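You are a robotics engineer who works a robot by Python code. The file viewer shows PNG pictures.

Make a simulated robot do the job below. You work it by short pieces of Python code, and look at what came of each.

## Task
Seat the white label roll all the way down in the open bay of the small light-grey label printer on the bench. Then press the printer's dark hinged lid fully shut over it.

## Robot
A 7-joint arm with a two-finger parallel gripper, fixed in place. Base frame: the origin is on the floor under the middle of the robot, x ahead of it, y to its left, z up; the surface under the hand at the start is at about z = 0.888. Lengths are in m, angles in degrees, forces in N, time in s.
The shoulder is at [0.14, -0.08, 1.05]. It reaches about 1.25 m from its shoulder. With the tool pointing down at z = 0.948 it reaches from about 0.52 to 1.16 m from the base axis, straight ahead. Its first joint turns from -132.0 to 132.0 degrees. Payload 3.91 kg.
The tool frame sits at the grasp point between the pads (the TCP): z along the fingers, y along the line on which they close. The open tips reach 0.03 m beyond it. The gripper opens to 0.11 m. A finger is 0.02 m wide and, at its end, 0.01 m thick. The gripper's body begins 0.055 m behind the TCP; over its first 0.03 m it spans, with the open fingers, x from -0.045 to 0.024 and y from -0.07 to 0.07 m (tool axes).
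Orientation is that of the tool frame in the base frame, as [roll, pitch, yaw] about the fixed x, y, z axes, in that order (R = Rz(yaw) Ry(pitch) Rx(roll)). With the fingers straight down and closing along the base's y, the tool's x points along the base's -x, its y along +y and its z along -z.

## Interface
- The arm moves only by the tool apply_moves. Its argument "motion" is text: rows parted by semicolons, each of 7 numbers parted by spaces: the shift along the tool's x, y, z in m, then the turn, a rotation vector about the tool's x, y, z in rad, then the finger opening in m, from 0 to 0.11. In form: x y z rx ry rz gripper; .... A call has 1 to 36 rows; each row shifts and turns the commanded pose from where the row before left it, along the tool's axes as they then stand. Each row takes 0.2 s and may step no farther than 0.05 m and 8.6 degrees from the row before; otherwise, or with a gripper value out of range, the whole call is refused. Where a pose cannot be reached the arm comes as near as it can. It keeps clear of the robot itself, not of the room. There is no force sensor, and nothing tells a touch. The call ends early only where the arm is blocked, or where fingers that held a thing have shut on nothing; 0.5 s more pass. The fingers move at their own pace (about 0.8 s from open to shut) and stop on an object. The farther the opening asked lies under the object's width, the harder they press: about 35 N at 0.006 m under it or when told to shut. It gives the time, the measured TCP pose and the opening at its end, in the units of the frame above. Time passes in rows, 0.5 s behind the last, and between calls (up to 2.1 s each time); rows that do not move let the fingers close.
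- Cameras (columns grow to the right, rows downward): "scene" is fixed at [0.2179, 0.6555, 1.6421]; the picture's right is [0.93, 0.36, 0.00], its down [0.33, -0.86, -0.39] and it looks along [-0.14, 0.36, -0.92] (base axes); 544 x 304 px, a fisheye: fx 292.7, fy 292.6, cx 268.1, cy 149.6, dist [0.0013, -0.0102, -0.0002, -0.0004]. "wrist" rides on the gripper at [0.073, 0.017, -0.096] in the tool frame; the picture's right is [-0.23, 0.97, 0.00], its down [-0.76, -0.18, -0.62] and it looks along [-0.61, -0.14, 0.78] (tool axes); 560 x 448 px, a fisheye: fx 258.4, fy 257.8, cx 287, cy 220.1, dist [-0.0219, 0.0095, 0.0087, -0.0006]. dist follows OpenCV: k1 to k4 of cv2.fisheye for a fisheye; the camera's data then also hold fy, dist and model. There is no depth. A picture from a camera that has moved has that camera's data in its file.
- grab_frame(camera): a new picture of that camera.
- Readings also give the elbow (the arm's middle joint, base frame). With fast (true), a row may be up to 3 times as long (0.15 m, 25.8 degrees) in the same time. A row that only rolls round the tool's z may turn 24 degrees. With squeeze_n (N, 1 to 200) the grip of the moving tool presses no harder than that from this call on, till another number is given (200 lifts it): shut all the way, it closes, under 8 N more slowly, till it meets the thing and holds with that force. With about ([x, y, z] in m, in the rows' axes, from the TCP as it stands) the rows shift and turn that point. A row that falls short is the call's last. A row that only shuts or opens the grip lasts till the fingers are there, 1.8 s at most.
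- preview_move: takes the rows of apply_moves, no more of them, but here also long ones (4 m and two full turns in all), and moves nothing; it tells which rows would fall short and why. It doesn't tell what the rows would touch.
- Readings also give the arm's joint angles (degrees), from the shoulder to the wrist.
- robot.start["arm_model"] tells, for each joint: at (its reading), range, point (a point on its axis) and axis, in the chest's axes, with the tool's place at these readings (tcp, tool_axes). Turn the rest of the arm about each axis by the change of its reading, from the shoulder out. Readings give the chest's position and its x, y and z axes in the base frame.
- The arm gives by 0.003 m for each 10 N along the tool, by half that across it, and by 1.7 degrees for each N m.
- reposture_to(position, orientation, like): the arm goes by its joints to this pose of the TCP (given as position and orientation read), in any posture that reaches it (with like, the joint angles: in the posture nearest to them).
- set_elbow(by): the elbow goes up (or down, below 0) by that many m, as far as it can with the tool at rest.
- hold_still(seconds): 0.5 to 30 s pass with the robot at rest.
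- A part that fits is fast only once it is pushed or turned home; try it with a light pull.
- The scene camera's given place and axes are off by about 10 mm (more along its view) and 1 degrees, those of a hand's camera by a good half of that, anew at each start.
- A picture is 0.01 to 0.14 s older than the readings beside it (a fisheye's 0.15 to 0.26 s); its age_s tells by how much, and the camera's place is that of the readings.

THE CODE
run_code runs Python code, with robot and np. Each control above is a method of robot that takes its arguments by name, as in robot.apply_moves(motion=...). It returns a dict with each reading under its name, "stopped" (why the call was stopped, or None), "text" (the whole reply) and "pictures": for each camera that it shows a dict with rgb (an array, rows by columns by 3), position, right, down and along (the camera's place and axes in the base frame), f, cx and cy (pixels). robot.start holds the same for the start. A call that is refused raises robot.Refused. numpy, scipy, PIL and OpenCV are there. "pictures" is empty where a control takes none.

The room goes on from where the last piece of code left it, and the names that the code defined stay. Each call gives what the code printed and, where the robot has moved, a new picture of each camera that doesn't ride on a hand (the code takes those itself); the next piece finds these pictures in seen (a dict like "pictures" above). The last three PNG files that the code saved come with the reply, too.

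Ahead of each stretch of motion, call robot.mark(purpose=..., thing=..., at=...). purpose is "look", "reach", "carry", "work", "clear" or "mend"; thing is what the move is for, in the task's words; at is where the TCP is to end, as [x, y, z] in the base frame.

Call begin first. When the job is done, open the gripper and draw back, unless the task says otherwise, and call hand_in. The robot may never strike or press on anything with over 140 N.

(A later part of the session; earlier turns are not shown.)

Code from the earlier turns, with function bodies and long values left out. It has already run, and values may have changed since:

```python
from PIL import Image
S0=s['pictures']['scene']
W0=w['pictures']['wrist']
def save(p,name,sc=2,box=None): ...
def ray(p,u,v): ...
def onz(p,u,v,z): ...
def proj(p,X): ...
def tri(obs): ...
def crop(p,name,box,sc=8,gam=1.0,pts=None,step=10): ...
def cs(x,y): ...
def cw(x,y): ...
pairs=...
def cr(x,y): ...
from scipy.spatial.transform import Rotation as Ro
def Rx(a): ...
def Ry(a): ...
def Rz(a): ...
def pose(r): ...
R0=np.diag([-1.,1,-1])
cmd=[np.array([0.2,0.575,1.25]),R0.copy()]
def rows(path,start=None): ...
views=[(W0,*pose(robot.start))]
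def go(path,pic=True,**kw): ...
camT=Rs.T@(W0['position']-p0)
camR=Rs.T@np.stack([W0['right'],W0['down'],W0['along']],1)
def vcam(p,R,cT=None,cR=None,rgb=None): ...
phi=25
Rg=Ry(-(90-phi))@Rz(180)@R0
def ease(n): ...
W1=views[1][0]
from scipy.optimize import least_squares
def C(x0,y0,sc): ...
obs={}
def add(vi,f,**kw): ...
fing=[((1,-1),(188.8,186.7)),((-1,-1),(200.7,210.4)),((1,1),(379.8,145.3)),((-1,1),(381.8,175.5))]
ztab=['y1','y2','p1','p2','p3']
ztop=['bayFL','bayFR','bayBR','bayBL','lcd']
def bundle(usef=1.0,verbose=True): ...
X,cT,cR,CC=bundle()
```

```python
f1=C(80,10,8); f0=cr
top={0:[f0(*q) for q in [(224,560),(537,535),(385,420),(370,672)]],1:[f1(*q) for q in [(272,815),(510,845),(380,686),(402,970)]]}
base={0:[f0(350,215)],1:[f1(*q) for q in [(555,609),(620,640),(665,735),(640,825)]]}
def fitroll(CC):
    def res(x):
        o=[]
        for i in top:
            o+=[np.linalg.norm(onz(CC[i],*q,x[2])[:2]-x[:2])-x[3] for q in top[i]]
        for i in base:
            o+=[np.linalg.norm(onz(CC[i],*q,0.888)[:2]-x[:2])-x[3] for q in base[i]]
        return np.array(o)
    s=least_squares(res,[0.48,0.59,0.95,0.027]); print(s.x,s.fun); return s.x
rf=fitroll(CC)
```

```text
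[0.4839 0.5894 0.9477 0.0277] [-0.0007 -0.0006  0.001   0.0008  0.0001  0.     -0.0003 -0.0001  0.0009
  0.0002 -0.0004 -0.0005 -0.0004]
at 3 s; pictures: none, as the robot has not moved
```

```python
roll=np.array([0.4839,0.5894,0.918])
pre=roll-Rg[:,2]*0.085+np.array([0,0,0.008])
c0=cmd[0].copy()
path2=[(c0+(pre-c0)*np.array([s,s,s]),Ry(-5-(85-phi)*s)@Rz(92+88*s)@R0,0.11) for s in ease(15)]
print(robot.preview_move(motion=rows(path2))['text'])
robot.mark(purpose='reach',thing='white label roll',at=list(roll-Rg[:,2]*0.022))
r=go(path2)
save(views[-1][0],'w.png',2)
```

```text
every row is in reach
t: 6.7
position: [0.4062, 0.5896, 0.9616]
orientation: [-179.8, -65.0, -0.2]
finger_gap: 0.1098
joint angles: [-84.7, 38.3, -2.0, 109.4, -80.7, 64.5, -35.8]
elbow: [0.1746, 0.2915, 1.4466]
joints allow a turn about the tool's z of: [210.0, -130.0]
chest position: [0.1409, -0.0002, 1.05]
chest axes: [[1.0, 0.0, 0.0], [0.0, 1.0, -0.0001], [0.0, 0.0001, 1.0]]
stopped None err [-0.0007  0.0002 -0.0003] [ 0.0845 -0.0001 -0.0187]
at 7 s; pictures: scene, w.png
```

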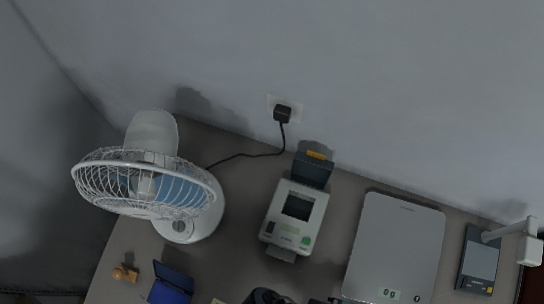

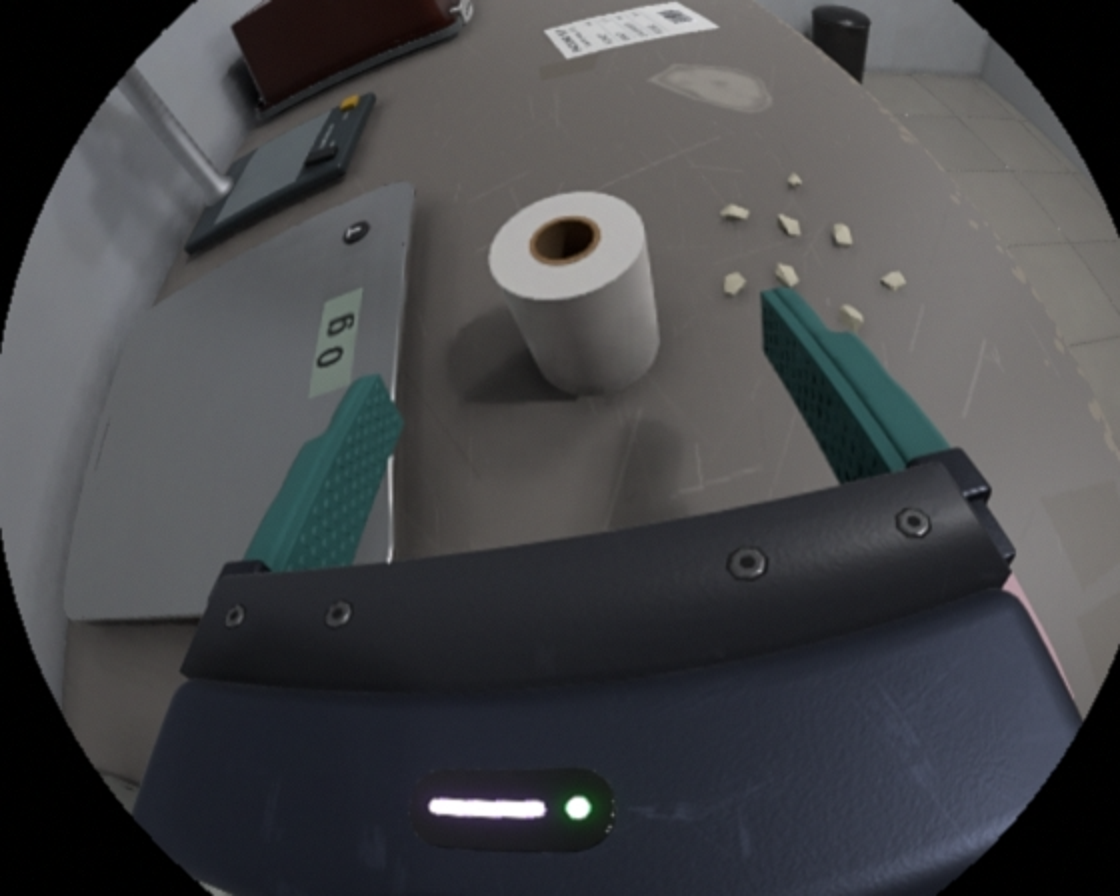

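```python
W2=views[2][0]
crop(W2,'a.png',(235,85,345,205),8,0.8)
crop(W2,'b.png',(350,75,460,175),8,0.8)
a=Image.fromarray(W2['rgb']).crop((145,100,205,205)).resize((480,840),Image.BICUBIC)
b=Image.fromarray(W1['rgb']).crop((120,150,180,200)).resize((480,400),Image.BICUBIC)
c=Image.fromarray(W0['rgb']).crop((345,200,405,255)).resize((480,440),Image.BICUBIC)
im=Image.new('RGB',(960,840)); im.paste(a,(0,0)); im.paste(b,(480,0)); im.paste(c,(480,400)); im.save('c.png')
```

```text
at 7 s; pictures: a.png, b.png, c.png
```

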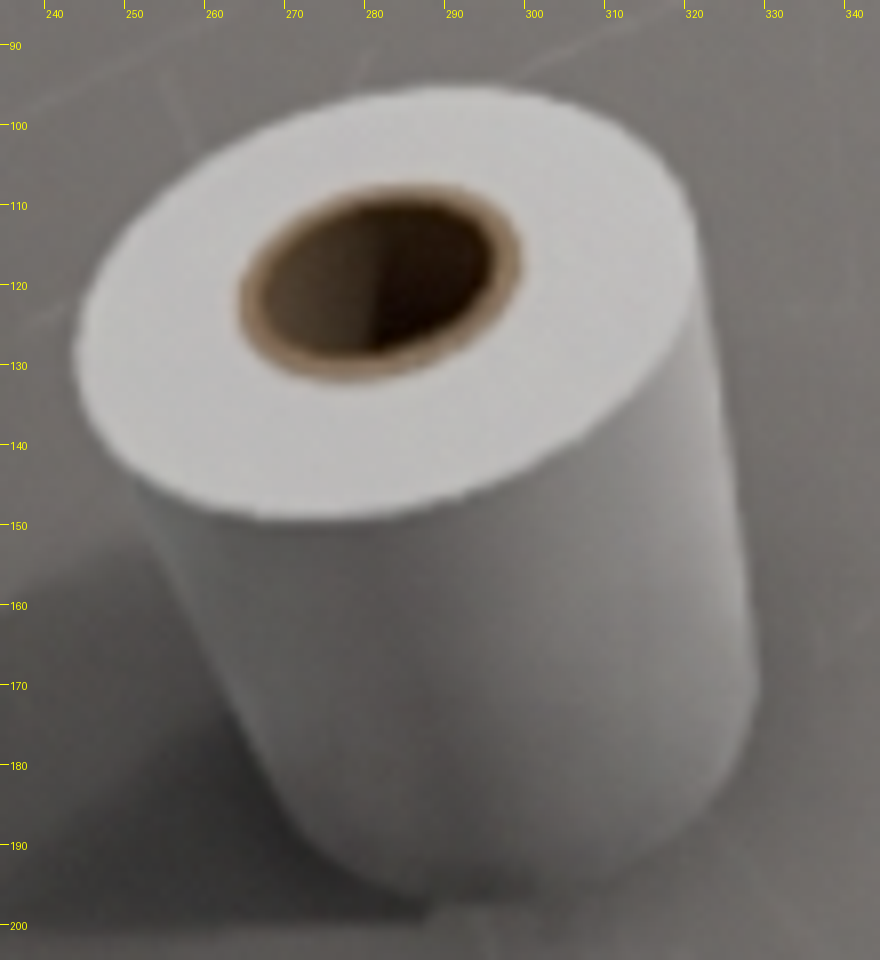

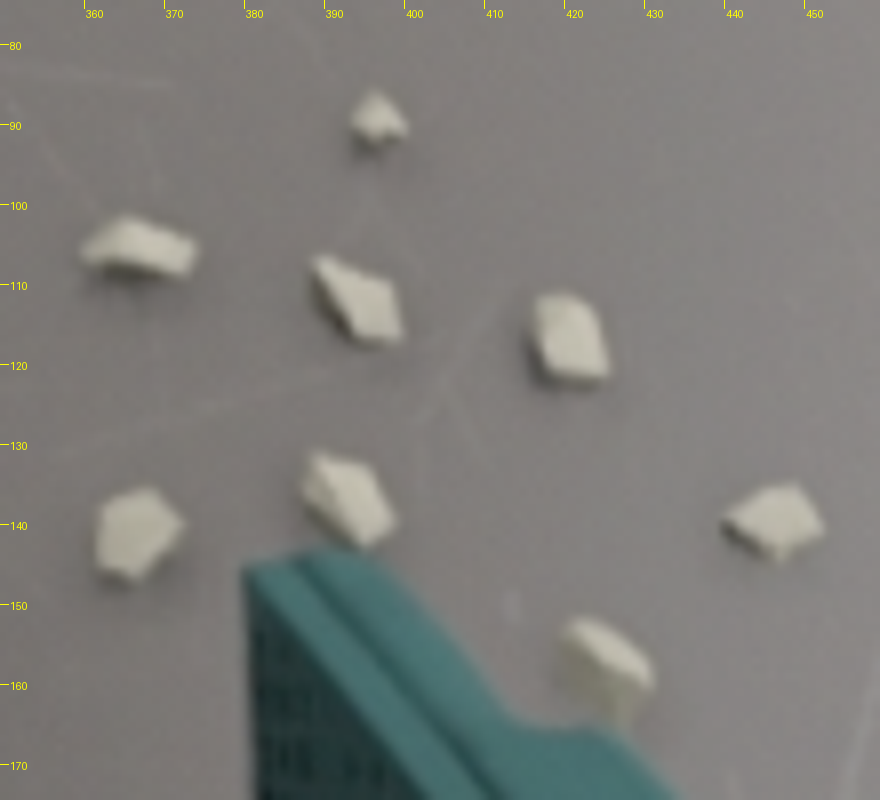

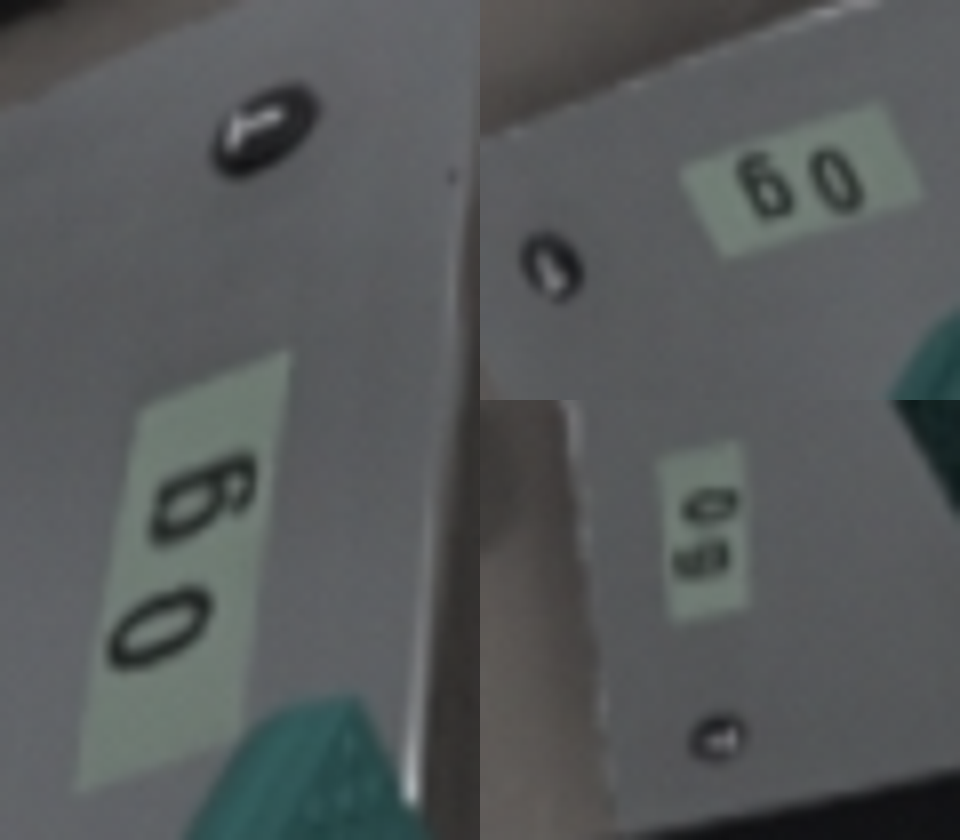

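```python
f2=C(235,85,8)
add(2,f2,rolltop=(379.5,280.5))
add(2,C(350,75,8),c1=(776,521),c2=(608,668),c3=(568,339),c4=(349,499),c5=(359,301),c6=(378,121),c7=(137,534),c8=(139,248))
add(2,C(145,100,8),s0=(160,629),sa=(293,349),sb=(139,410),sc=(76,795))
add(1,C(120-60,150,8),s0=(837,181),sa=(679,168),sb=(725,260),sc=(927,197))
add(0,C(345-60,200-50,8),s0=(711,506),sa=(672,625),sb=(751,606),sc=(743,440))
obs.pop('floorBL',None)
X,cT,cR,CC=bundle(0.01,False); print(X['rolltop'],X['bayFL'])
X,cT,cR,CC=bundle()
top[2]=[f2(*q) for q in [(73,355),(130,228),(280,123),(460,85),(620,127),(700,245),(620,405),(460,497),(310,521),(135,476)]]
base[2]=[f2(*q) for q in [(310,845),(380,890),(640,865),(730,770)]]
rf=fitroll(CC)
```

```text
dT [-0.0031  0.0001 -0.0013] dR [-0.622  -0.1905  0.6421] [-0. -0.] cost 24.510089791476705 sd [0.0012 0.0013 0.0012] [0.164  0.1274 0.29  ] [array([ 0.4, -0.4]), array([1.7, 1.6]), array([-4.7, -1.2]), array([-4.5, -0.5])]
[0.4841 0.5847 0.9483] [0.1825 0.8101 0.94  ]
dT [-0.0045 -0.002   0.0008] dR [-0.7194 -0.1284  0.2027] [-0.0006 -0.0008] cost 29.62849813875839 sd [0.0006 0.0006 0.0009] [0.1263 0.1069 0.2089] [array([0.1, 0.1]), array([0.7, 1.2]), array([-0.6, -0.2]), array([-0.9, -0.8])]
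bayFL [0.1827 0.8101 0.9375] [0.0009 0.0016 0.0022] [0.21, 0.2]
bayFR [0.2501 0.81   0.9375] [0.0009 0.0016 0.0022] [0.16, 0.13]
bayBR [0.25   0.8709 0.9375] [0.0011 0.002  0.0022] [0.08, 0.07]
bayBL [0.1829 0.8712 0.9375] [0.0011 0.002  0.0022] [0.26, 0.27]
lcd [0.2162 0.7812 0.9375] [0.0008 0.0015 0.0022] [0.18, 0.17]
trayL [0.1804 0.7076 0.9082] [0.0008 0.0015 0.0037] [0.22, 0.19]
trayR [0.2522 0.7075 0.9087] [0.001  0.0017 0.0043] [0.32, 0.27]
green [0.2604 0.7648 0.9432] [0.001  0.0021 0.0036] [0.01, 0.01]
c1 [0.4875 0.4422 0.8906] [0.0021 0.0017 0.0029] [0.18, 0.13, 0.05]
c2 [0.4713 0.473  0.8895] [0.0022 0.0016 0.0032] [0.33, 0.29, 0.18]
c3 [0.5201 0.4559 0.8913] [0.0028 0.0018 0.0032] [0.31, 0.02, 0.12]
c4 [0.4993 0.4944 0.8907] [0.0032 0.0016 0.0039] [0.19, 0.14, 0.0]
c5 [0.5295 0.4813 0.8929] [0.0033 0.0016 0.0035] [0.44, 0.1, 0.12]
c6 [0.5666 0.4629 0.892 ] [0.0035 0.0018 0.0033] [0.23, 0.22, 0.04]
c7 [0.4962 0.5213 0.8941] [0.0041 0.0014 0.0049] [0.01, 0.26, 0.14]
c8 [0.5458 0.5048 0.892 ] [0.0039 0.0014 0.0038] [0.25, 0.16, 0.16]
rolltop [0.485  0.5863 0.9465] [0.0028 0.0007 0.0027] [0.14, 0.25, 0.14]
y1 [0.1041 0.5586 0.8883] [0.001  0.001  0.0009] [0.03, 0.03]
y2 [0.2089 0.5513 0.8882] [0.0008 0.0008 0.0009] [0.13, 0.1]
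p1 [0.2486 0.5662 0.8882] [0.0008 0.0007 0.0009] [0.36, 0.23]
p2 [0.3492 0.5971 0.8882] [0.0008 0.0007 0.0009] [0.29, 0.2]
p3 [0.3923 0.4561 0.8883] [0.001  0.0009 0.0009] [0.11, 0.07]
s0 [0.4971 0.7086 0.908 ] [0.0018 0.0015 0.0022] [0.03, 0.08, 0.13]
sa [0.5374 0.6954 0.9086] [0.0024 0.0015 0.0024] [0.13, 0.45, 0.31]
sb [0.5369 0.7201 0.9084] [0.0022 0.0016 0.0023] [0.04, 0.14, 0.09]
sc [0.4768 0.7182 0.9072] [0.0015 0.0014 0.0022] [0.15, 0.23, 0.17]
[0.4842 0.5863 0.9474 0.0276] [-0.001  -0.0001  0.0006  0.0013  0.0005 -0.     -0.0005  0.0004 -0.0005
 -0.0007 -0.0005  0.0001 -0.0002 -0.0001 -0.0002  0.0001  0.     -0.
  0.0008  0.0001 -0.0005 -0.0004 -0.0002 -0.0003  0.0002  0.0009  0.0002]
at 7 s; pictures: none, as the robot has not moved
```

```python
roll=np.array([0.4842,0.5861,0.9177])
G=roll-Rg[:,2]*0.0212
c0=cmd[0].copy()
path=[(c0+(G-c0)*s,Rg,0.11-0.035*s) for s in ease(6)]+[(G,Rg,0.047)]
robot.mark(purpose='reach',thing='white label roll',at=list(G))
r=go(path,squeeze_n=30)
save(views[-1][0],'w.png',2)
```

```text
t: 9.6
position: [0.465, 0.5863, 0.9266]
orientation: [-180.0, -65.1, 0.3]
finger_gap: 0.0534
joint angles: [-81.3, 41.8, -4.0, 108.4, -85.5, 60.5, -33.4]
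elbow: [0.1985, 0.3091, 1.422]
joints allow a turn about the tool's z of: [200.0, -130.0]
chest position: [0.1409, -0.0002, 1.05]
chest axes: [[1.0, 0.0, 0.0], [0.0, 1.0, 0.0], [0.0, 0.0, 1.0]]
stopped None err [ 0.      0.0002 -0.0001] [ 0.0003 -0.1     0.3   ]
at 10 s; pictures: scene, w.png
```

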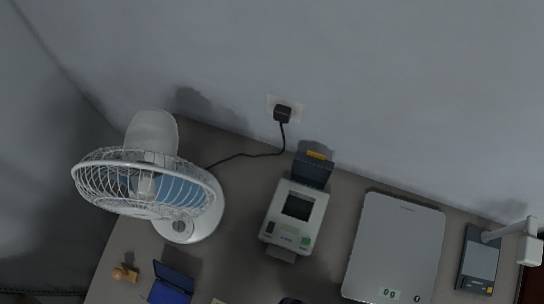

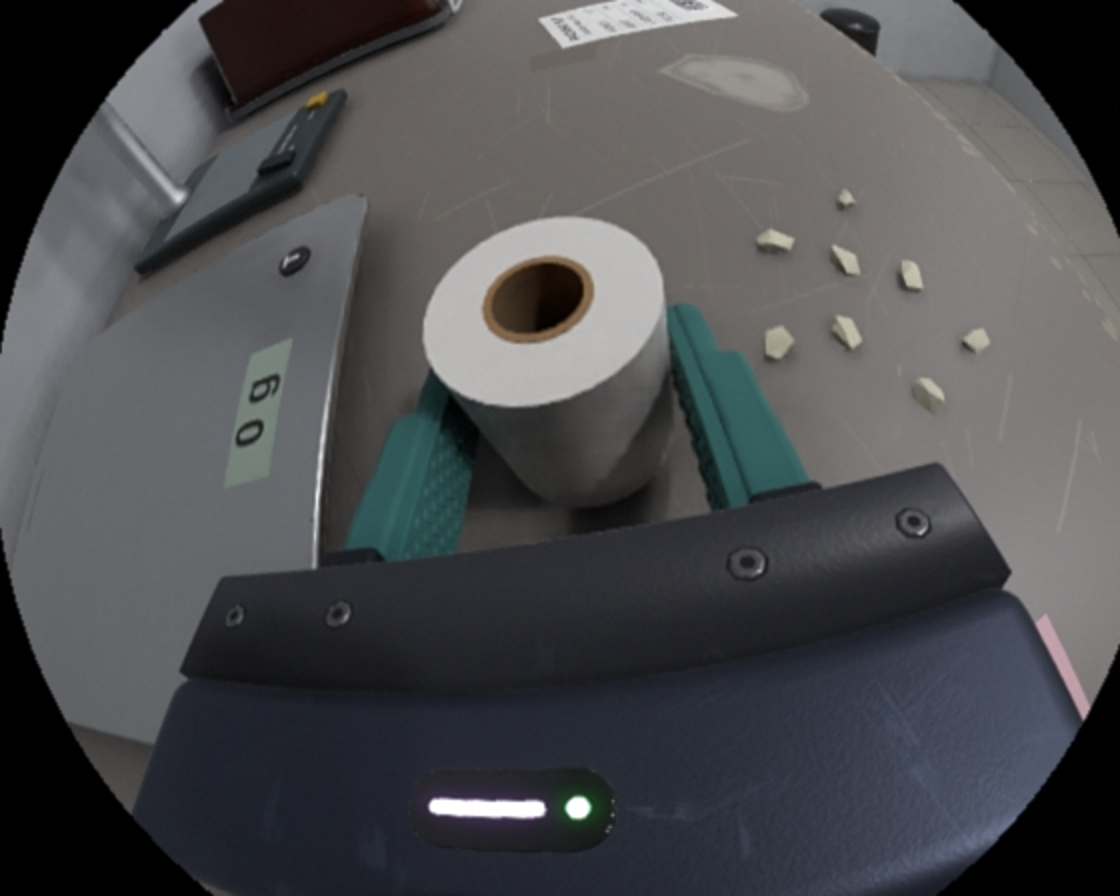

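```python
W3=views[3][0]
h=C(0,0,2)
add(3,h,c1=(977,340),c2=(928,394),c3=(911,275.5),c4=(846.5,332),c5=(845.5,260.5),c6=(846,199),c7=(778,342),c8=(775,241),s0=(249.5,432.5),sa=(294,338),sb=(252.5,353),sc=(225,487),rolltop=(538.5,298))
X,cT,cR,CC=bundle(verbose=False)
for k in ztop+['rolltop']: print(k,X[k])
# scene camera correction from printer + scale display points
sobs={k:cs(*pairs[k][0]) for k in ('bayFL','bayFR','bayBR','bayBL','lcd','green','trayL','trayR')}
sobs['s0']=(1159/3-.5,877/3-.5)
def scam(x,rgb=None):
    d=dict(S0); Q=Ro.from_rotvec(x[3:]).as_matrix()
    d.update(position=S0['position']+x[:3],right=Q@S0['right'],down=Q@S0['down'],along=Q@S0['along'])
    if rgb is not None: d['rgb']=rgb
    return d
def fits():
    s=least_squares(lambda x:np.r_[np.concatenate([(proj(scam(x),X[k])[0]-uv)/0.5 for k,uv in sobs.items()]),x[:3]/0.01,x[3:]/0.017],np.zeros(6)); print(s.x,s.fun.round(1)); return s.x
sx=fits(); SC=scam(sx)
for k in ('lidR','lidR2','tab','bodyBR'):
    a,b=pairs[k]; print(k,*tri([(SC,*cs(*a)),(CC[0],*cw(*b))]))
def onx(p,u,v,x):
    o,d=ray(p,u,v); return o+d*(x-o[0])/d[0]
def ony(p,u,v,y):
    o,d=ray(p,u,v); return o+d*(y-o[1])/d[1]
print('wall',[onz(SC,u/3,v/3,0.888) for u,v in [(600,365),(800,432),(1100,535),(1350,622)]], onz(CC[0],483,30,.888),onz(CC[0],480,125,.888))
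for xx in (0.26,0.263,0.266):
    print(xx,[onx(CC[0],*cw(*q),xx) for q in [(1073,631),(1118,623),(803,530)]])
```

```text
dT [-0.0046 -0.002   0.0006] dR [-0.691  -0.1193  0.141 ] [-0.0006 -0.001 ] cost 36.75042045482608 sd [0.0006 0.0006 0.0009] [0.1227 0.1031 0.1807] [array([ 0.1, -0. ]), array([0.6, 1. ]), array([-0.6, -0.1]), array([-1. , -0.7])]
bayFL [0.1827 0.8101 0.9378]
bayFR [0.2501 0.8099 0.9377]
bayBR [0.25   0.8709 0.9377]
bayBL [0.1829 0.8712 0.9377]
lcd [0.2162 0.7812 0.9377]
rolltop [0.4856 0.5865 0.9462]
[ 0.0007  0.0103 -0.0229  0.0179  0.0256 -0.0074] [-0.2 -0.4  0.2  0.1  0.4  0.6  1.  -0.1 -0.1  0.2 -0.  -0.1 -0.4  0.4
 -0.4  0.1 -0.6 -1.   0.1  1.  -2.3  1.1  1.5 -0.4]
lidR [0.2603 0.9173 1.0289] [np.float64(7.501182978595217e-05), np.float64(7.501182978606479e-05)]
lidR2 [0.2608 0.9384 1.024 ] [np.float64(5.98532254975248e-05), np.float64(5.985322549755948e-05)]
tab [0.2163 0.9384 1.0306] [np.float64(0.00013927958185186312), np.float64(0.00013927958185194284)]
bodyBR [0.2805 0.8954 0.9336] [np.float64(0.0004898511771905514), np.float64(0.0004898511771907433)]
wall [array([-0.1324,  0.9873,  0.888 ]), array([0.0784, 0.9872, 0.888 ]), array([0.37  , 0.9858, 0.888 ]), array([0.6438, 0.9844, 0.888 ])] [0.1183 0.9904 0.888 ] [0.3275 0.9883 0.888 ]
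0.26 [array([0.26  , 0.9164, 1.0297]), array([0.26  , 0.9361, 1.0261]), array([0.26  , 0.8923, 0.9478])]
0.263 [array([0.263 , 0.924 , 1.0224]), array([0.263 , 0.9442, 1.0186]), array([0.263 , 0.8993, 0.9385])]
0.266 [array([0.266 , 0.9316, 1.015 ]), array([0.266 , 0.9522, 1.0112]), array([0.266 , 0.9064, 0.9292])]
at 10 s; pictures: none, as the robot has not moved
```

```python
TC=vcam(np.zeros(3),np.eye(3),cT,cR)
print([onz(TC,*h(*q),-0.055) for q in [(940,463),(222,578)]])
print([onx(TC,*h(*q),0.024) for q in [(940,463),(222,578),(1010,573),(180,668),(1010,590),(182,683),(1080,720)]])
Rp=Ry(25)@Rz(180)@R0
off=np.array([0,0,0.0212])
def bez(P,s):
    P=[np.array(p,float) for p in P]
    while len(P)>1: P=[a+(b-a)*s for a,b in zip(P,P[1:])]
    return P[0]
hov=np.array([0.218,0.838,1.012])
def sm(s,a,b): 
    t=np.clip((s-a)/(b-a),0,1); return 0.5*t+0.5*t*t*(3-2*t)
path=[]
for s in ease(19):
    R=Ry(-65+90*sm(s,0.08,0.95))@Rz(180)@R0
    c=bez([roll,roll+[0,0,0.14],hov+[0.05,-0.09,0.05],hov],s)
    path.append((c-R@off,R,0.047)); print(c)
print(robot.preview_move(motion=rows(path))['text'])
print(proj(vcam(*path[-1][:2],cT,cR),np.array([X[k] for k in ztop])))
```

```text
[array([ 0.0215,  0.0547, -0.055 ]), array([ 0.0222, -0.0543, -0.055 ])]
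[array([ 0.024 ,  0.0527, -0.0572]), array([ 0.024 , -0.0515, -0.0566]), array([ 0.024 ,  0.0525, -0.0748]), array([ 0.024 , -0.0521, -0.0737]), array([ 0.024 ,  0.0513, -0.0766]), array([ 0.024 , -0.0501, -0.0761]), array([ 0.024 ,  0.0516, -0.0921])]
[0.4839 0.5864 0.9271]
[0.4812 0.5883 0.9448]
[0.4746 0.5934 0.9645]
[0.4646 0.6011 0.9817]
[0.4518 0.6111 0.9965]
[0.4365 0.6232 1.009 ]
[0.4192 0.6372 1.0194]
[0.4002 0.6527 1.0276]
[0.3802 0.6695 1.0337]
[0.3594 0.6873 1.038 ]
[0.3383 0.7059 1.0404]
[0.3175 0.725  1.0411]
[0.2972 0.7443 1.0401]
[0.2779 0.7635 1.0376]
[0.2601 0.7825 1.0336]
[0.2442 0.8009 1.0282]
[0.2306 0.8184 1.0215]
[0.2217 0.8317 1.0154]
[0.218 0.838 1.012]
every row is in reach
[[317.5781 127.8132]
 [304.5575  55.2938]
 [212.4856  79.9225]
 [244.4029 144.1372]
 [351.3334  88.8184]]
at 10 s; pictures: scene
```

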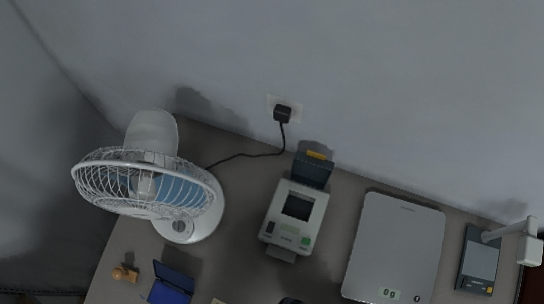

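```python
robot.mark(purpose='carry',thing='white label roll',at=[0.2254,0.8405,0.971])
r=go(path)
save(views[-1][0],'w.png',2)
crop(views[-1][0],'a.png',(190,20,390,220),6,0.8)
```

```text
t: 13.9
position: [0.2267, 0.8383, 1.0307]
orientation: [-180.0, 25.0, -0.1]
finger_gap: 0.0534
joint angles: [-62.1, 56.2, 37.8, 59.3, -6.0, 72.9, -92.1]
elbow: [0.3332, 0.3463, 1.3212]
joints allow a turn about the tool's z of: [290.0, -100.0]
chest position: [0.1409, -0.0002, 1.05]
chest axes: [[1.0, 0.0, 0.0], [0.0, 1.0, -0.0001], [0.0, 0.0001, 1.0]]
stopped None err [-0.0003  0.0003 -0.0005] [ 0.   0.  -0.1]
at 14 s; pictures: scene, w.png, a.png
```

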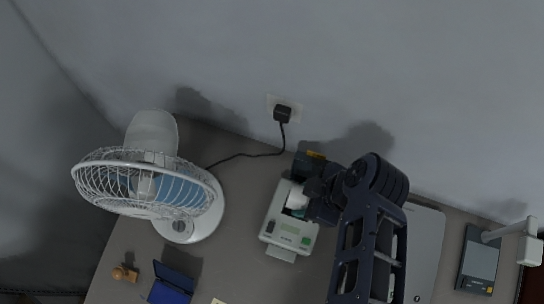

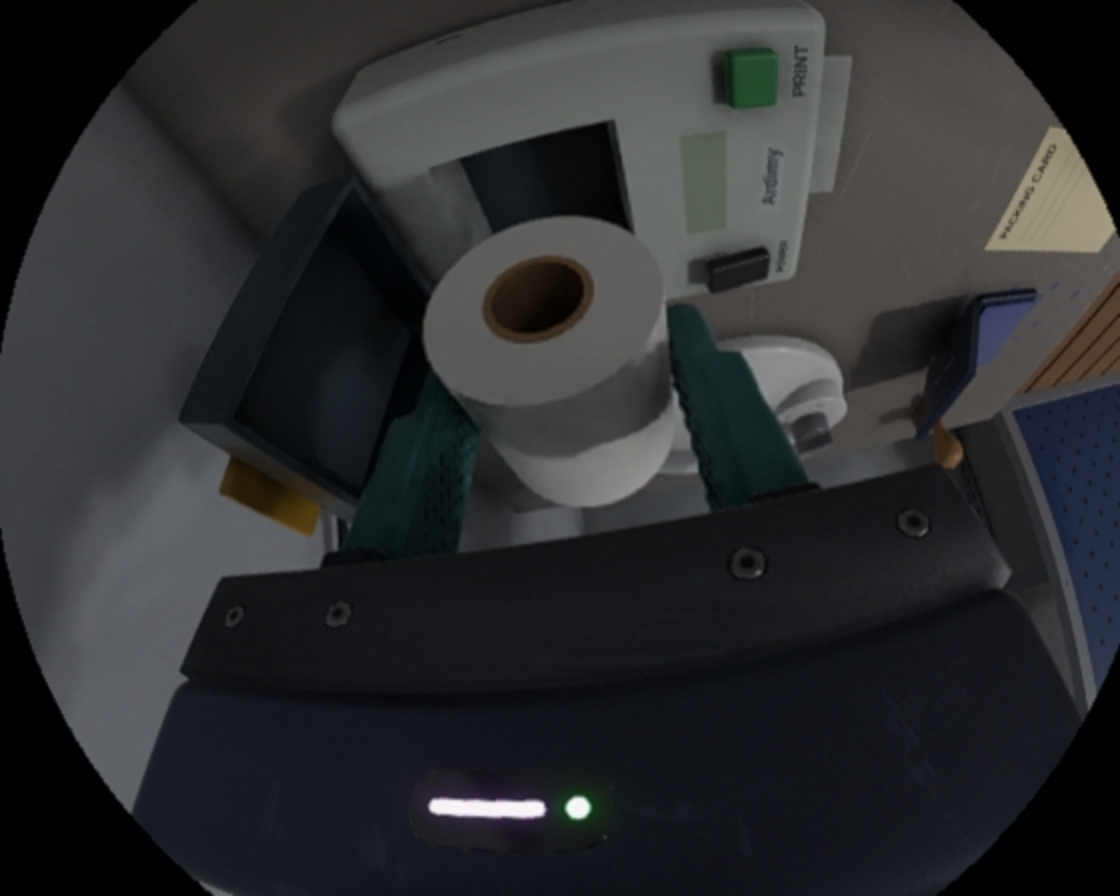

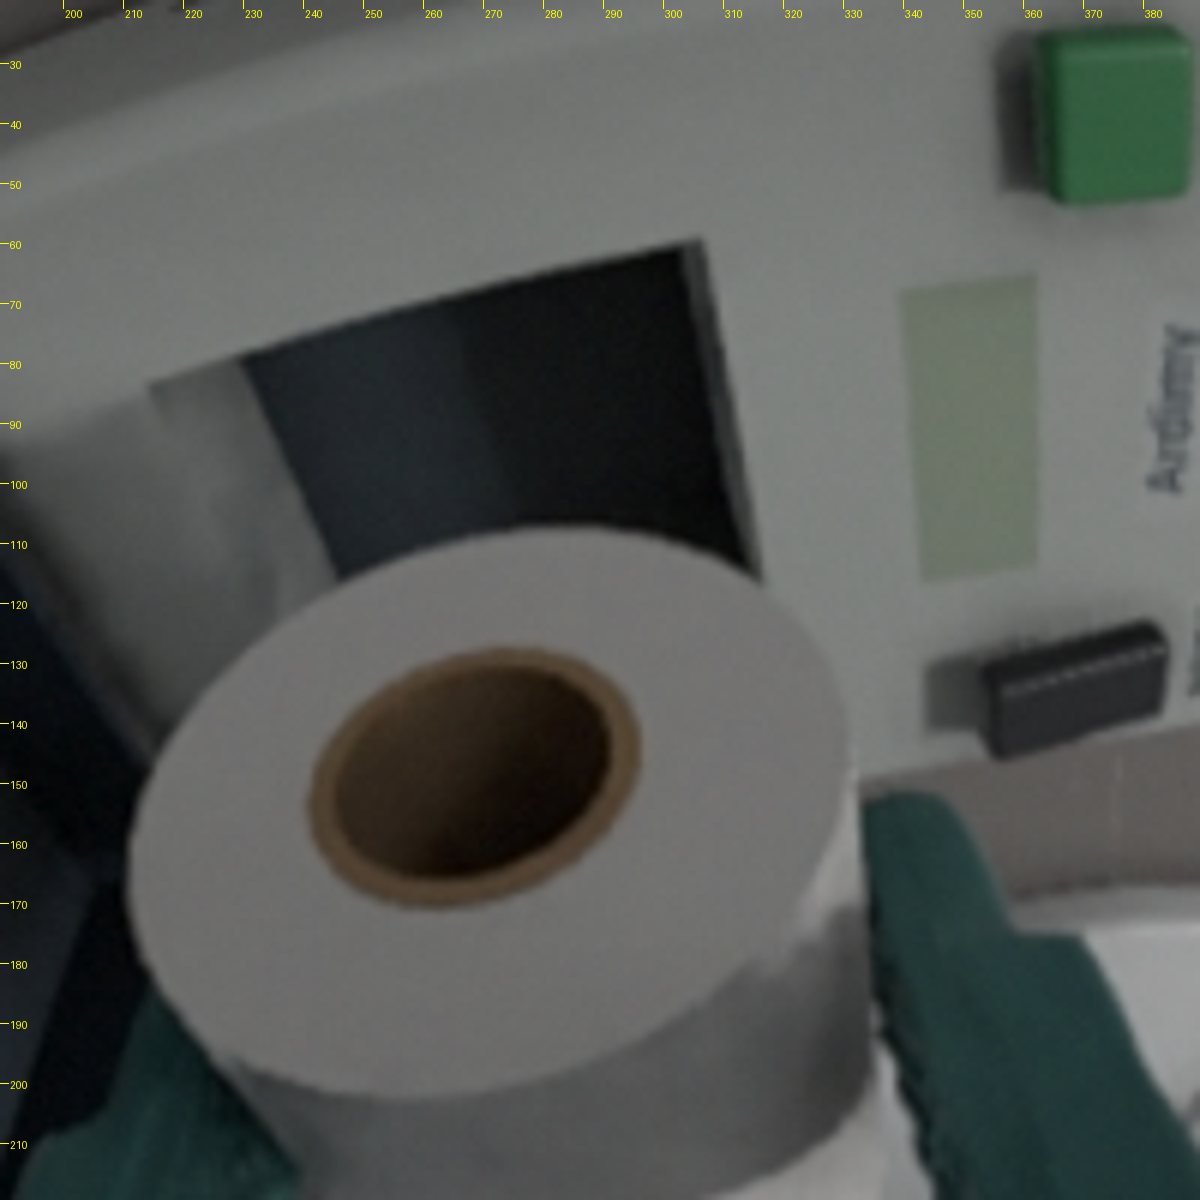

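```python
f4=C(190,20,6)
# lcd centre: crossing of its diagonals
L=[onz(vcam(*views[4][1:],cT,cR),*f4(*q),0.938) for q in [(898,291),(1036,271),(1041,566),(921,585)]]
lc=proj(vcam(*views[4][1:],cT,cR),np.mean(L,0))[0]
obs['lcd'][4]=tuple(lc)
add(4,f4,bayFR=(704,235),bayBR=(145,385),green=(1121,122))
add(4,h,y1=(985,250),y2=(1050,127.5))
X,cT,cR,CC=bundle()
sx=fits(); SC=scam(sx)
# roll in hand
edge=[f4(*q) for q in [(128,870),(175,735),(300,608),(430,545),(570,524),(700,550),(790,612),(850,740),(790,935),(600,1060),(420,1100),(240,1060)]]
far=[h(*q) for q in [(530,487),(555,502),(585,506),(620,499),(650,480),(668,455)]]
def res(x):
    return np.r_[[np.linalg.norm(onx(CC[4],*q,x[0])[1:]-x[1:3])-0.0275 for q in edge],[np.linalg.norm(onx(CC[4],*q,x[3])[1:]-x[1:3])-0.0275 for q in far]]
s=least_squares(res,[0.248,0.838,1.012,0.188]); print(s.x,s.fun); print(views[4][1])
for k,q in (('lidR',(229,422)),('lidR2',(178,420))):
    a,b=pairs[k]; print(k,*tri([(SC,*cs(*a)),(CC[0],*cw(*b)),(CC[4],*h(*q))]))
print('floor',[ony(CC[4],*f4(*q),X['bayBR'][1]) for q in [(240,357),(338,578)]])
```

```text
dT [-0.0039 -0.0019 -0.0005] dR [-0.6817 -0.139   0.0951] [-0.0005 -0.0013] cost 41.49360828472953 sd [0.0005 0.0006 0.0006] [0.0996 0.0937 0.1399] [array([ 0.6, -0. ]), array([1.1, 1.1]), array([-1.3,  0.3]), array([-1.7, -0.3])]
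bayFL [0.1816 0.8096 0.9392] [0.0007 0.0008 0.0009] [0.18, 0.17]
bayFR [0.2492 0.8091 0.9393] [0.0006 0.0006 0.0009] [0.26, 0.26, 0.16]
bayBR [0.2489 0.8708 0.9392] [0.0007 0.0008 0.0009] [0.17, 0.14, 0.07]
bayBL [0.1818 0.8707 0.9392] [0.0009 0.001  0.0009] [0.27, 0.28]
lcd [0.215  0.7809 0.9392] [0.0006 0.0005 0.0008] [0.24, 0.18, 0.13]
trayL [0.1795 0.7074 0.9093] [0.0006 0.0014 0.0036] [0.25, 0.22]
trayR [0.2513 0.7074 0.9096] [0.0009 0.0016 0.0042] [0.34, 0.28]
green [0.2591 0.765  0.9444] [0.0005 0.0005 0.0009] [0.28, 0.36, 0.26]
c1 [0.4873 0.4422 0.8917] [0.0011 0.0012 0.0017] [0.18, 0.18, 0.14, 0.16]
c2 [0.4712 0.473  0.8899] [0.001  0.0011 0.0017] [0.41, 0.36, 0.18, 0.18]
c3 [0.5199 0.4559 0.892 ] [0.0016 0.0013 0.0019] [0.28, 0.06, 0.15, 0.06]
c4 [0.4988 0.4946 0.8917] [0.0015 0.0011 0.0021] [0.25, 0.12, 0.05, 0.1]
c5 [0.5304 0.481  0.8925] [0.002  0.0013 0.0022] [0.44, 0.15, 0.18, 0.09]
c6 [0.5673 0.4627 0.8919] [0.0024 0.0015 0.0022] [0.2, 0.29, 0.24, 0.22]
c7 [0.4984 0.5206 0.8924] [0.0019 0.001  0.0026] [0.21, 0.39, 0.36, 0.37]
c8 [0.5455 0.505  0.8925] [0.0028 0.0013 0.0028] [0.31, 0.05, 0.41, 0.35]
rolltop [0.485  0.5865 0.9471] [0.002  0.0006 0.002 ] [0.08, 0.22, 0.04, 0.05]
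y1 [0.1034 0.558  0.8885] [0.0007 0.0008 0.0008] [0.14, 0.27, 0.4]
y2 [0.208  0.551  0.8886] [0.0006 0.0007 0.0008] [0.17, 0.19, 0.23]
p1 [0.2481 0.566  0.8885] [0.0007 0.0006 0.0008] [0.32, 0.21]
p2 [0.3488 0.5971 0.8885] [0.0007 0.0006 0.0008] [0.27, 0.18]
p3 [0.3923 0.4558 0.8885] [0.0009 0.0008 0.0008] [0.14, 0.09]
s0 [0.4954 0.7083 0.9104] [0.001  0.0011 0.0014] [0.3, 0.08, 0.04, 0.2]
sa [0.5361 0.6955 0.9101] [0.0015 0.0012 0.0016] [0.25, 0.29, 0.36, 0.17]
sb [0.537  0.7208 0.9091] [0.0014 0.0013 0.0015] [0.28, 0.28, 0.12, 0.32]
sc [0.475  0.7177 0.9099] [0.0009 0.0011 0.0013] [0.41, 0.21, 0.22, 0.24]
[-0.0008  0.0104 -0.022   0.0175  0.0247 -0.006 ] [-0.3 -0.3  0.2  0.6  0.5  0.5  1.  -0.1 -0.2  0.2 -0.1 -0.5 -0.4  0.3
 -0.3  0.1 -0.5 -1.  -0.1  1.  -2.2  1.   1.5 -0.4]
[0.2492 0.8381 1.0112 0.1886] [ 0.     -0.0002  0.      0.0003  0.0003 -0.0001 -0.0005 -0.0003  0.0006
  0.      0.     -0.0001 -0.0002  0.0001 -0.0001  0.      0.0001 -0.0001]
[0.2267 0.8383 1.0307]
lidR [0.2585 0.9162 1.0301] [np.float64(0.0008959734744240728), np.float64(0.0006410374755587535), np.float64(0.0014746715861732643)]
lidR2 [0.2594 0.9382 1.0245] [np.float64(0.0002736799164847364), np.float64(0.0005519529446143271), np.float64(0.0007620014347328858)]
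floor [array([0.2251, 0.8708, 0.8964]), array([0.1811, 0.8708, 0.8969])]
at 14 s; pictures: none, as the robot has not moved
```

```python
Pl=np.array([0.2233,0.8401,0.9720])
c0=cmd[0].copy()
path=[(c0+(Pl-c0)*np.array([min(1,s*1.8),min(1,s*1.8),s]),Rp,0.047) for s in [0.1,0.28,0.48,0.66,0.8,0.9,0.96,1]]
robot.mark(purpose='carry',thing='white label roll',at=list(Pl))
r=go(path)
save(views[-1][0],'w.png',2)
```

```text
t: 15.8
position: [0.2229, 0.8409, 0.9721]
orientation: [180.0, 24.9, -0.1]
finger_gap: 0.0534
joint angles: [-62.8, 58.9, 36.1, 60.9, -5.9, 68.8, -93.4]
elbow: [0.3377, 0.3611, 1.2988]
joints allow a turn about the tool's z of: [290.0, -100.0]
chest position: [0.1409, -0.0002, 1.05]
chest axes: [[1.0, 0.0, 0.0], [0.0, 1.0, -0.0001], [0.0, 0.0001, 1.0]]
stopped None err [-0.0004  0.0008  0.0001] [-0.0001 -0.1    -0.1   ]
at 16 s; pictures: scene, w.png
```

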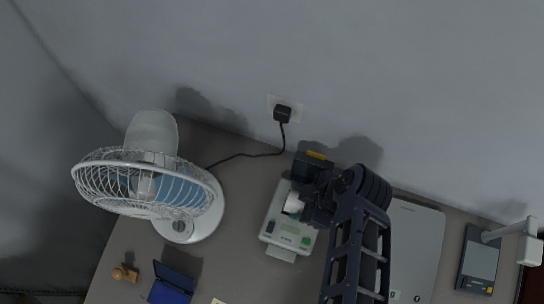

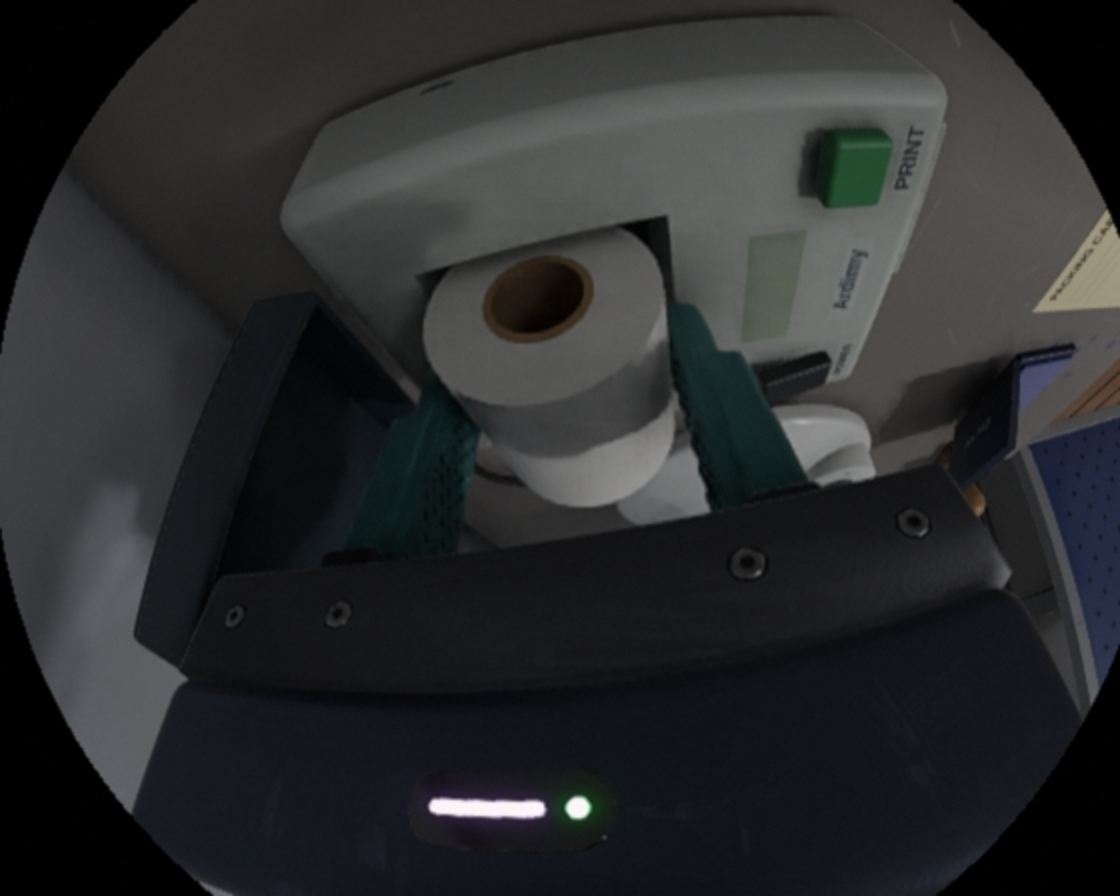

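```python
robot.mark(purpose='clear',thing='white label roll',at=list(Pl))
r=go([(Pl,Rp,0.054),(Pl,Rp,0.063)])
save(views[-1][0],'w.png',2)
```

```text
t: 16.8
position: [0.2229, 0.8409, 0.9718]
orientation: [180.0, 24.9, -0.1]
finger_gap: 0.0633
joint angles: [-62.8, 58.9, 36.1, 60.8, -5.9, 68.8, -93.4]
elbow: [0.3377, 0.3611, 1.2988]
joints allow a turn about the tool's z of: [290.0, -100.0]
chest position: [0.1409, -0.0002, 1.05]
chest axes: [[1.0, 0.0, 0.0], [0.0, 1.0, -0.0001], [0.0, 0.0001, 1.0]]
stopped None err [-0.0004  0.0008 -0.0002] [-0.0001 -0.1    -0.1   ]
at 17 s; pictures: scene, w.png
```

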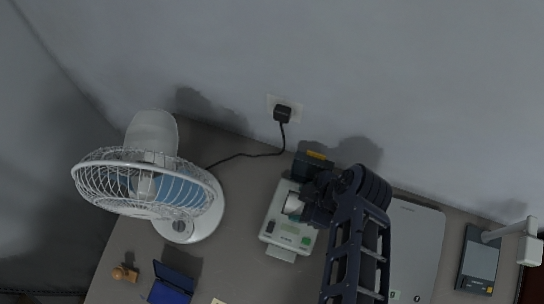

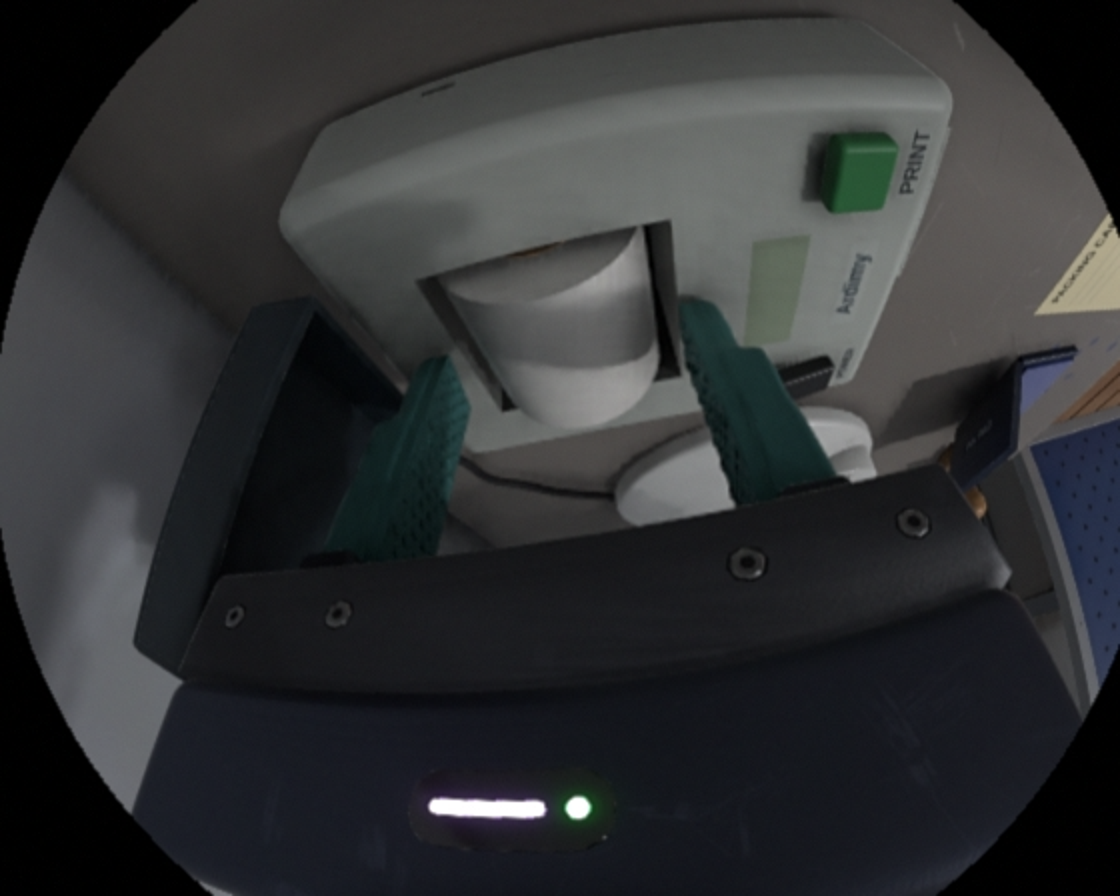

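```python
C5=vcam(*views[5][1:],cT,cR,views[5][0]['rgb']); C6=vcam(*views[6][1:],cT,cR,views[6][0]['rgb'])
print('before',[onz(C5,*h(*q),0.9392) for q in [(668,214),(415,276)]])
print('after',[onz(C6,*h(*q),0.9392) for q in [(671,219),(415,280),(502,412),(682,376)]])
crop(C6,'a.png',(195,95,355,235),7,0.8)
crop(C6,'b.png',(55,95,245,350),4,0.45)
crop(CC[4],'c.png',(75,40,235,280),4,0.45)
```

```text
before [array([0.2492, 0.8086, 0.9392]), array([0.2491, 0.8698, 0.9392])]
after [array([0.2478, 0.808 , 0.9392]), array([0.2481, 0.8702, 0.9392]), array([0.1801, 0.8705, 0.9392]), array([0.18  , 0.8082, 0.9392])]
at 17 s; pictures: a.png, b.png, c.png
```

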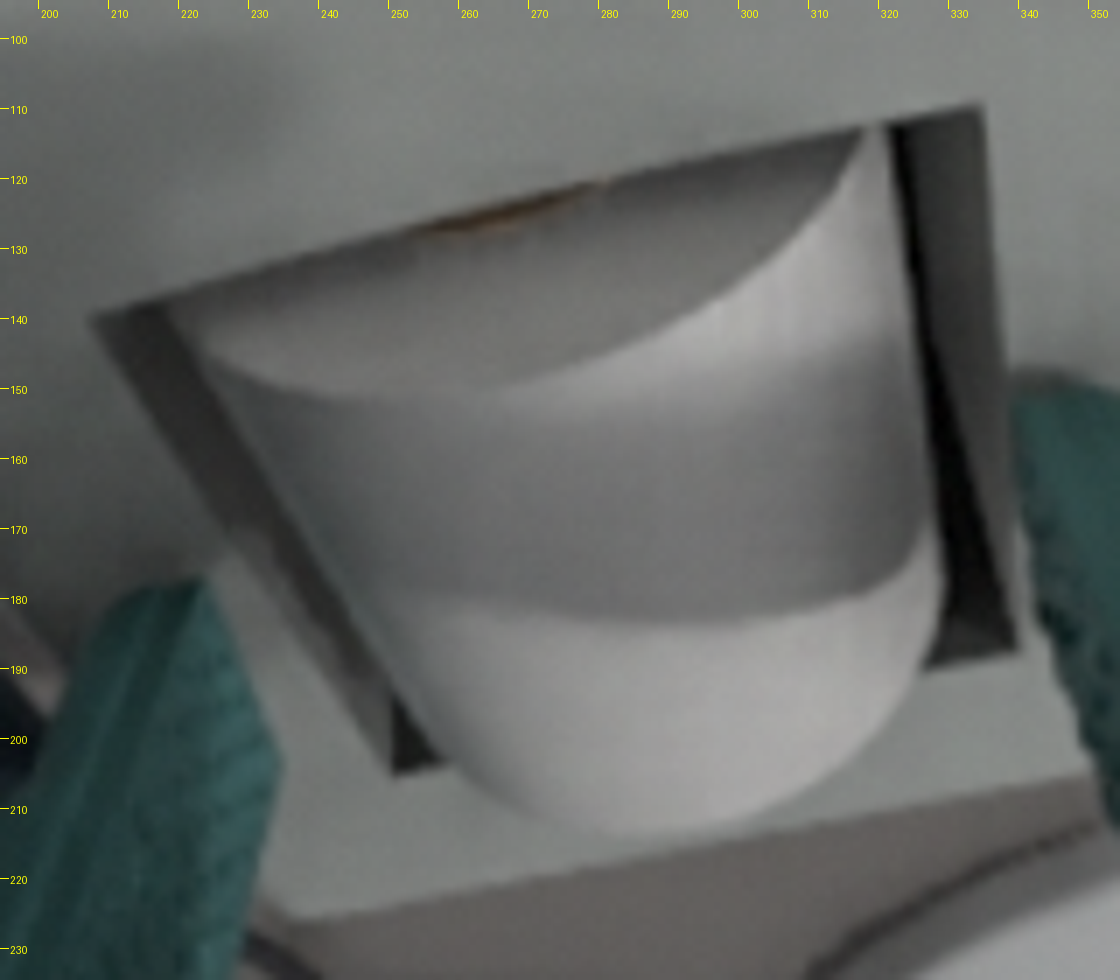

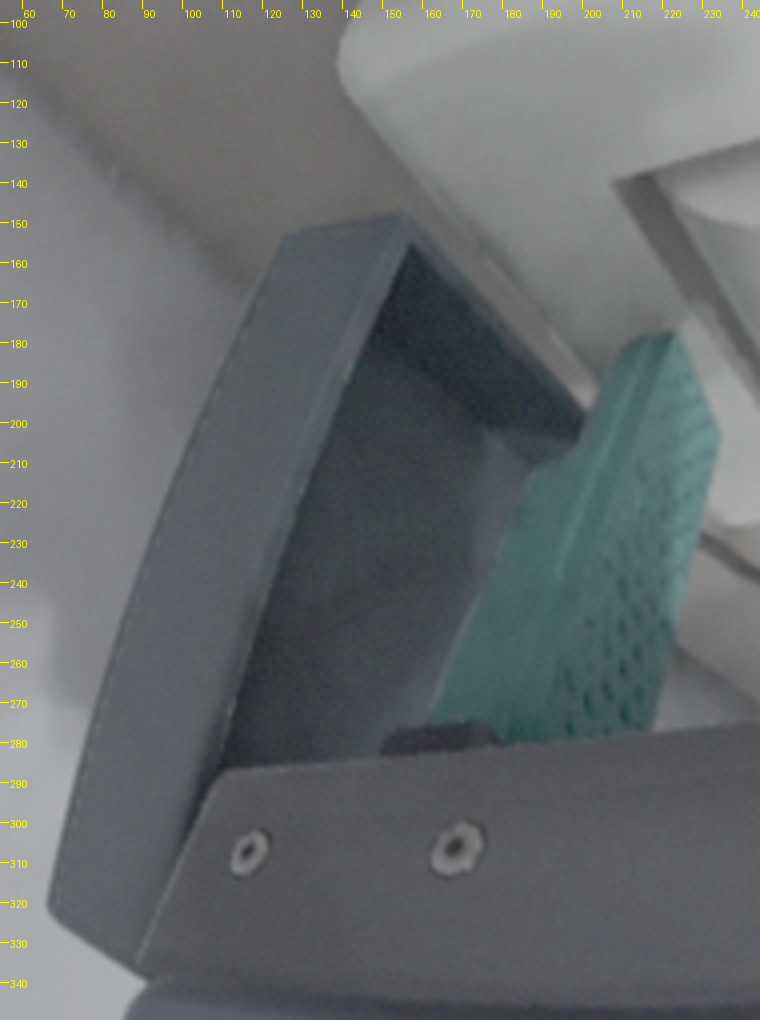

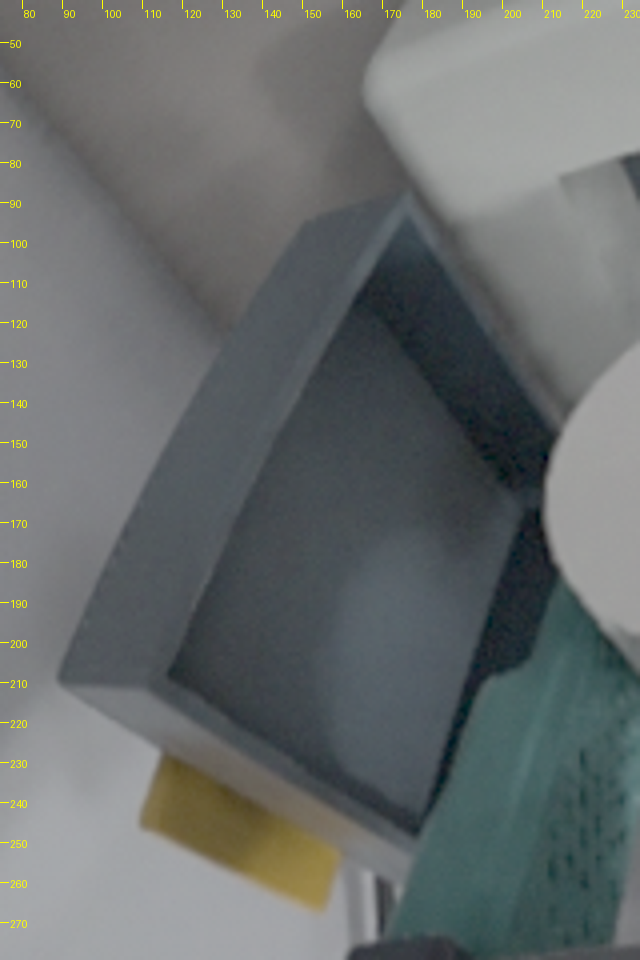

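```python
f6=C(195,95,7)
e1=[f6(*q) for q in [(210,358),(290,392),(400,403),(520,385),(640,343),(760,267),(830,195),(862,130)]]
e2=[f6(*q) for q in [(470,778),(550,822),(650,836),(760,805),(850,750),(915,675)]]
def res(x):
    return np.r_[[np.linalg.norm(onx(C6,*q,x[0])[1:]-x[1:3])-0.0275 for q in e1],[np.linalg.norm(onx(C6,*q,x[0]-0.0606)[1:]-x[1:3])-0.0275 for q in e2]]
s=least_squares(res,[0.245,0.838,0.925]); print(s.x,s.fun)
fb=C(55,95,4); fc=C(75,40,4)
print([onx(C6,*fb(*q),0.258) for q in [(398,212),(285,233),(46,908),(135,972)]])
print([onx(CC[4],*fc(*q),0.259) for q in [(403,190),(306,221),(57,682),(152,686)]])
print(tri([(C5,*h(312,291)),(CC[4],*fc(403,190))]),tri([(C5,*h(254,301)),(CC[4],*fc(306,221))]),tri([(C5,*h(135,638)),(CC[4],*fc(57,682))]))
print('tab',tri([(CC[4],*fc(139,826)),(CC[0],*cw(1173,546))]),tri([(CC[4],*fc(322,912)),(CC[0],*cw(1190,358))]))
```

```text
[0.2449 0.8411 0.9259] [-0.0001 -0.      0.0001  0.0001  0.     -0.0002 -0.0001 -0.0002 -0.0005
  0.      0.0005 -0.0001 -0.0001  0.0002]
[array([0.258 , 0.8947, 0.9433]), array([0.258 , 0.9161, 0.9379]), array([0.258 , 0.9392, 1.0247]), array([0.258 , 0.9198, 1.0305])]
[array([0.259 , 0.8939, 0.9428]), array([0.259 , 0.9151, 0.9381]), array([0.259 , 0.9374, 1.0243]), array([0.259 , 0.9148, 1.0303])]
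(array([0.259 , 0.8935, 0.9431]), [np.float64(0.00029359769874061207), np.float64(0.0002935976987408916)]) (array([0.258 , 0.9163, 0.9361]), [np.float64(4.266317342432056e-05), np.float64(4.2663173424260393e-05)]) (array([0.2581, 0.9387, 1.0236]), [np.float64(0.00014907927021655997), np.float64(0.00014907927021639978)])
tab (array([0.2362, 0.9416, 1.0361]), [np.float64(0.0007471901113001372), np.float64(0.0007471901113000567)]) (array([0.1919, 0.9406, 1.036 ]), [np.float64(0.0009204597433702933), np.float64(0.0009204597433705252)])
at 17 s; pictures: none, as the robot has not moved
```

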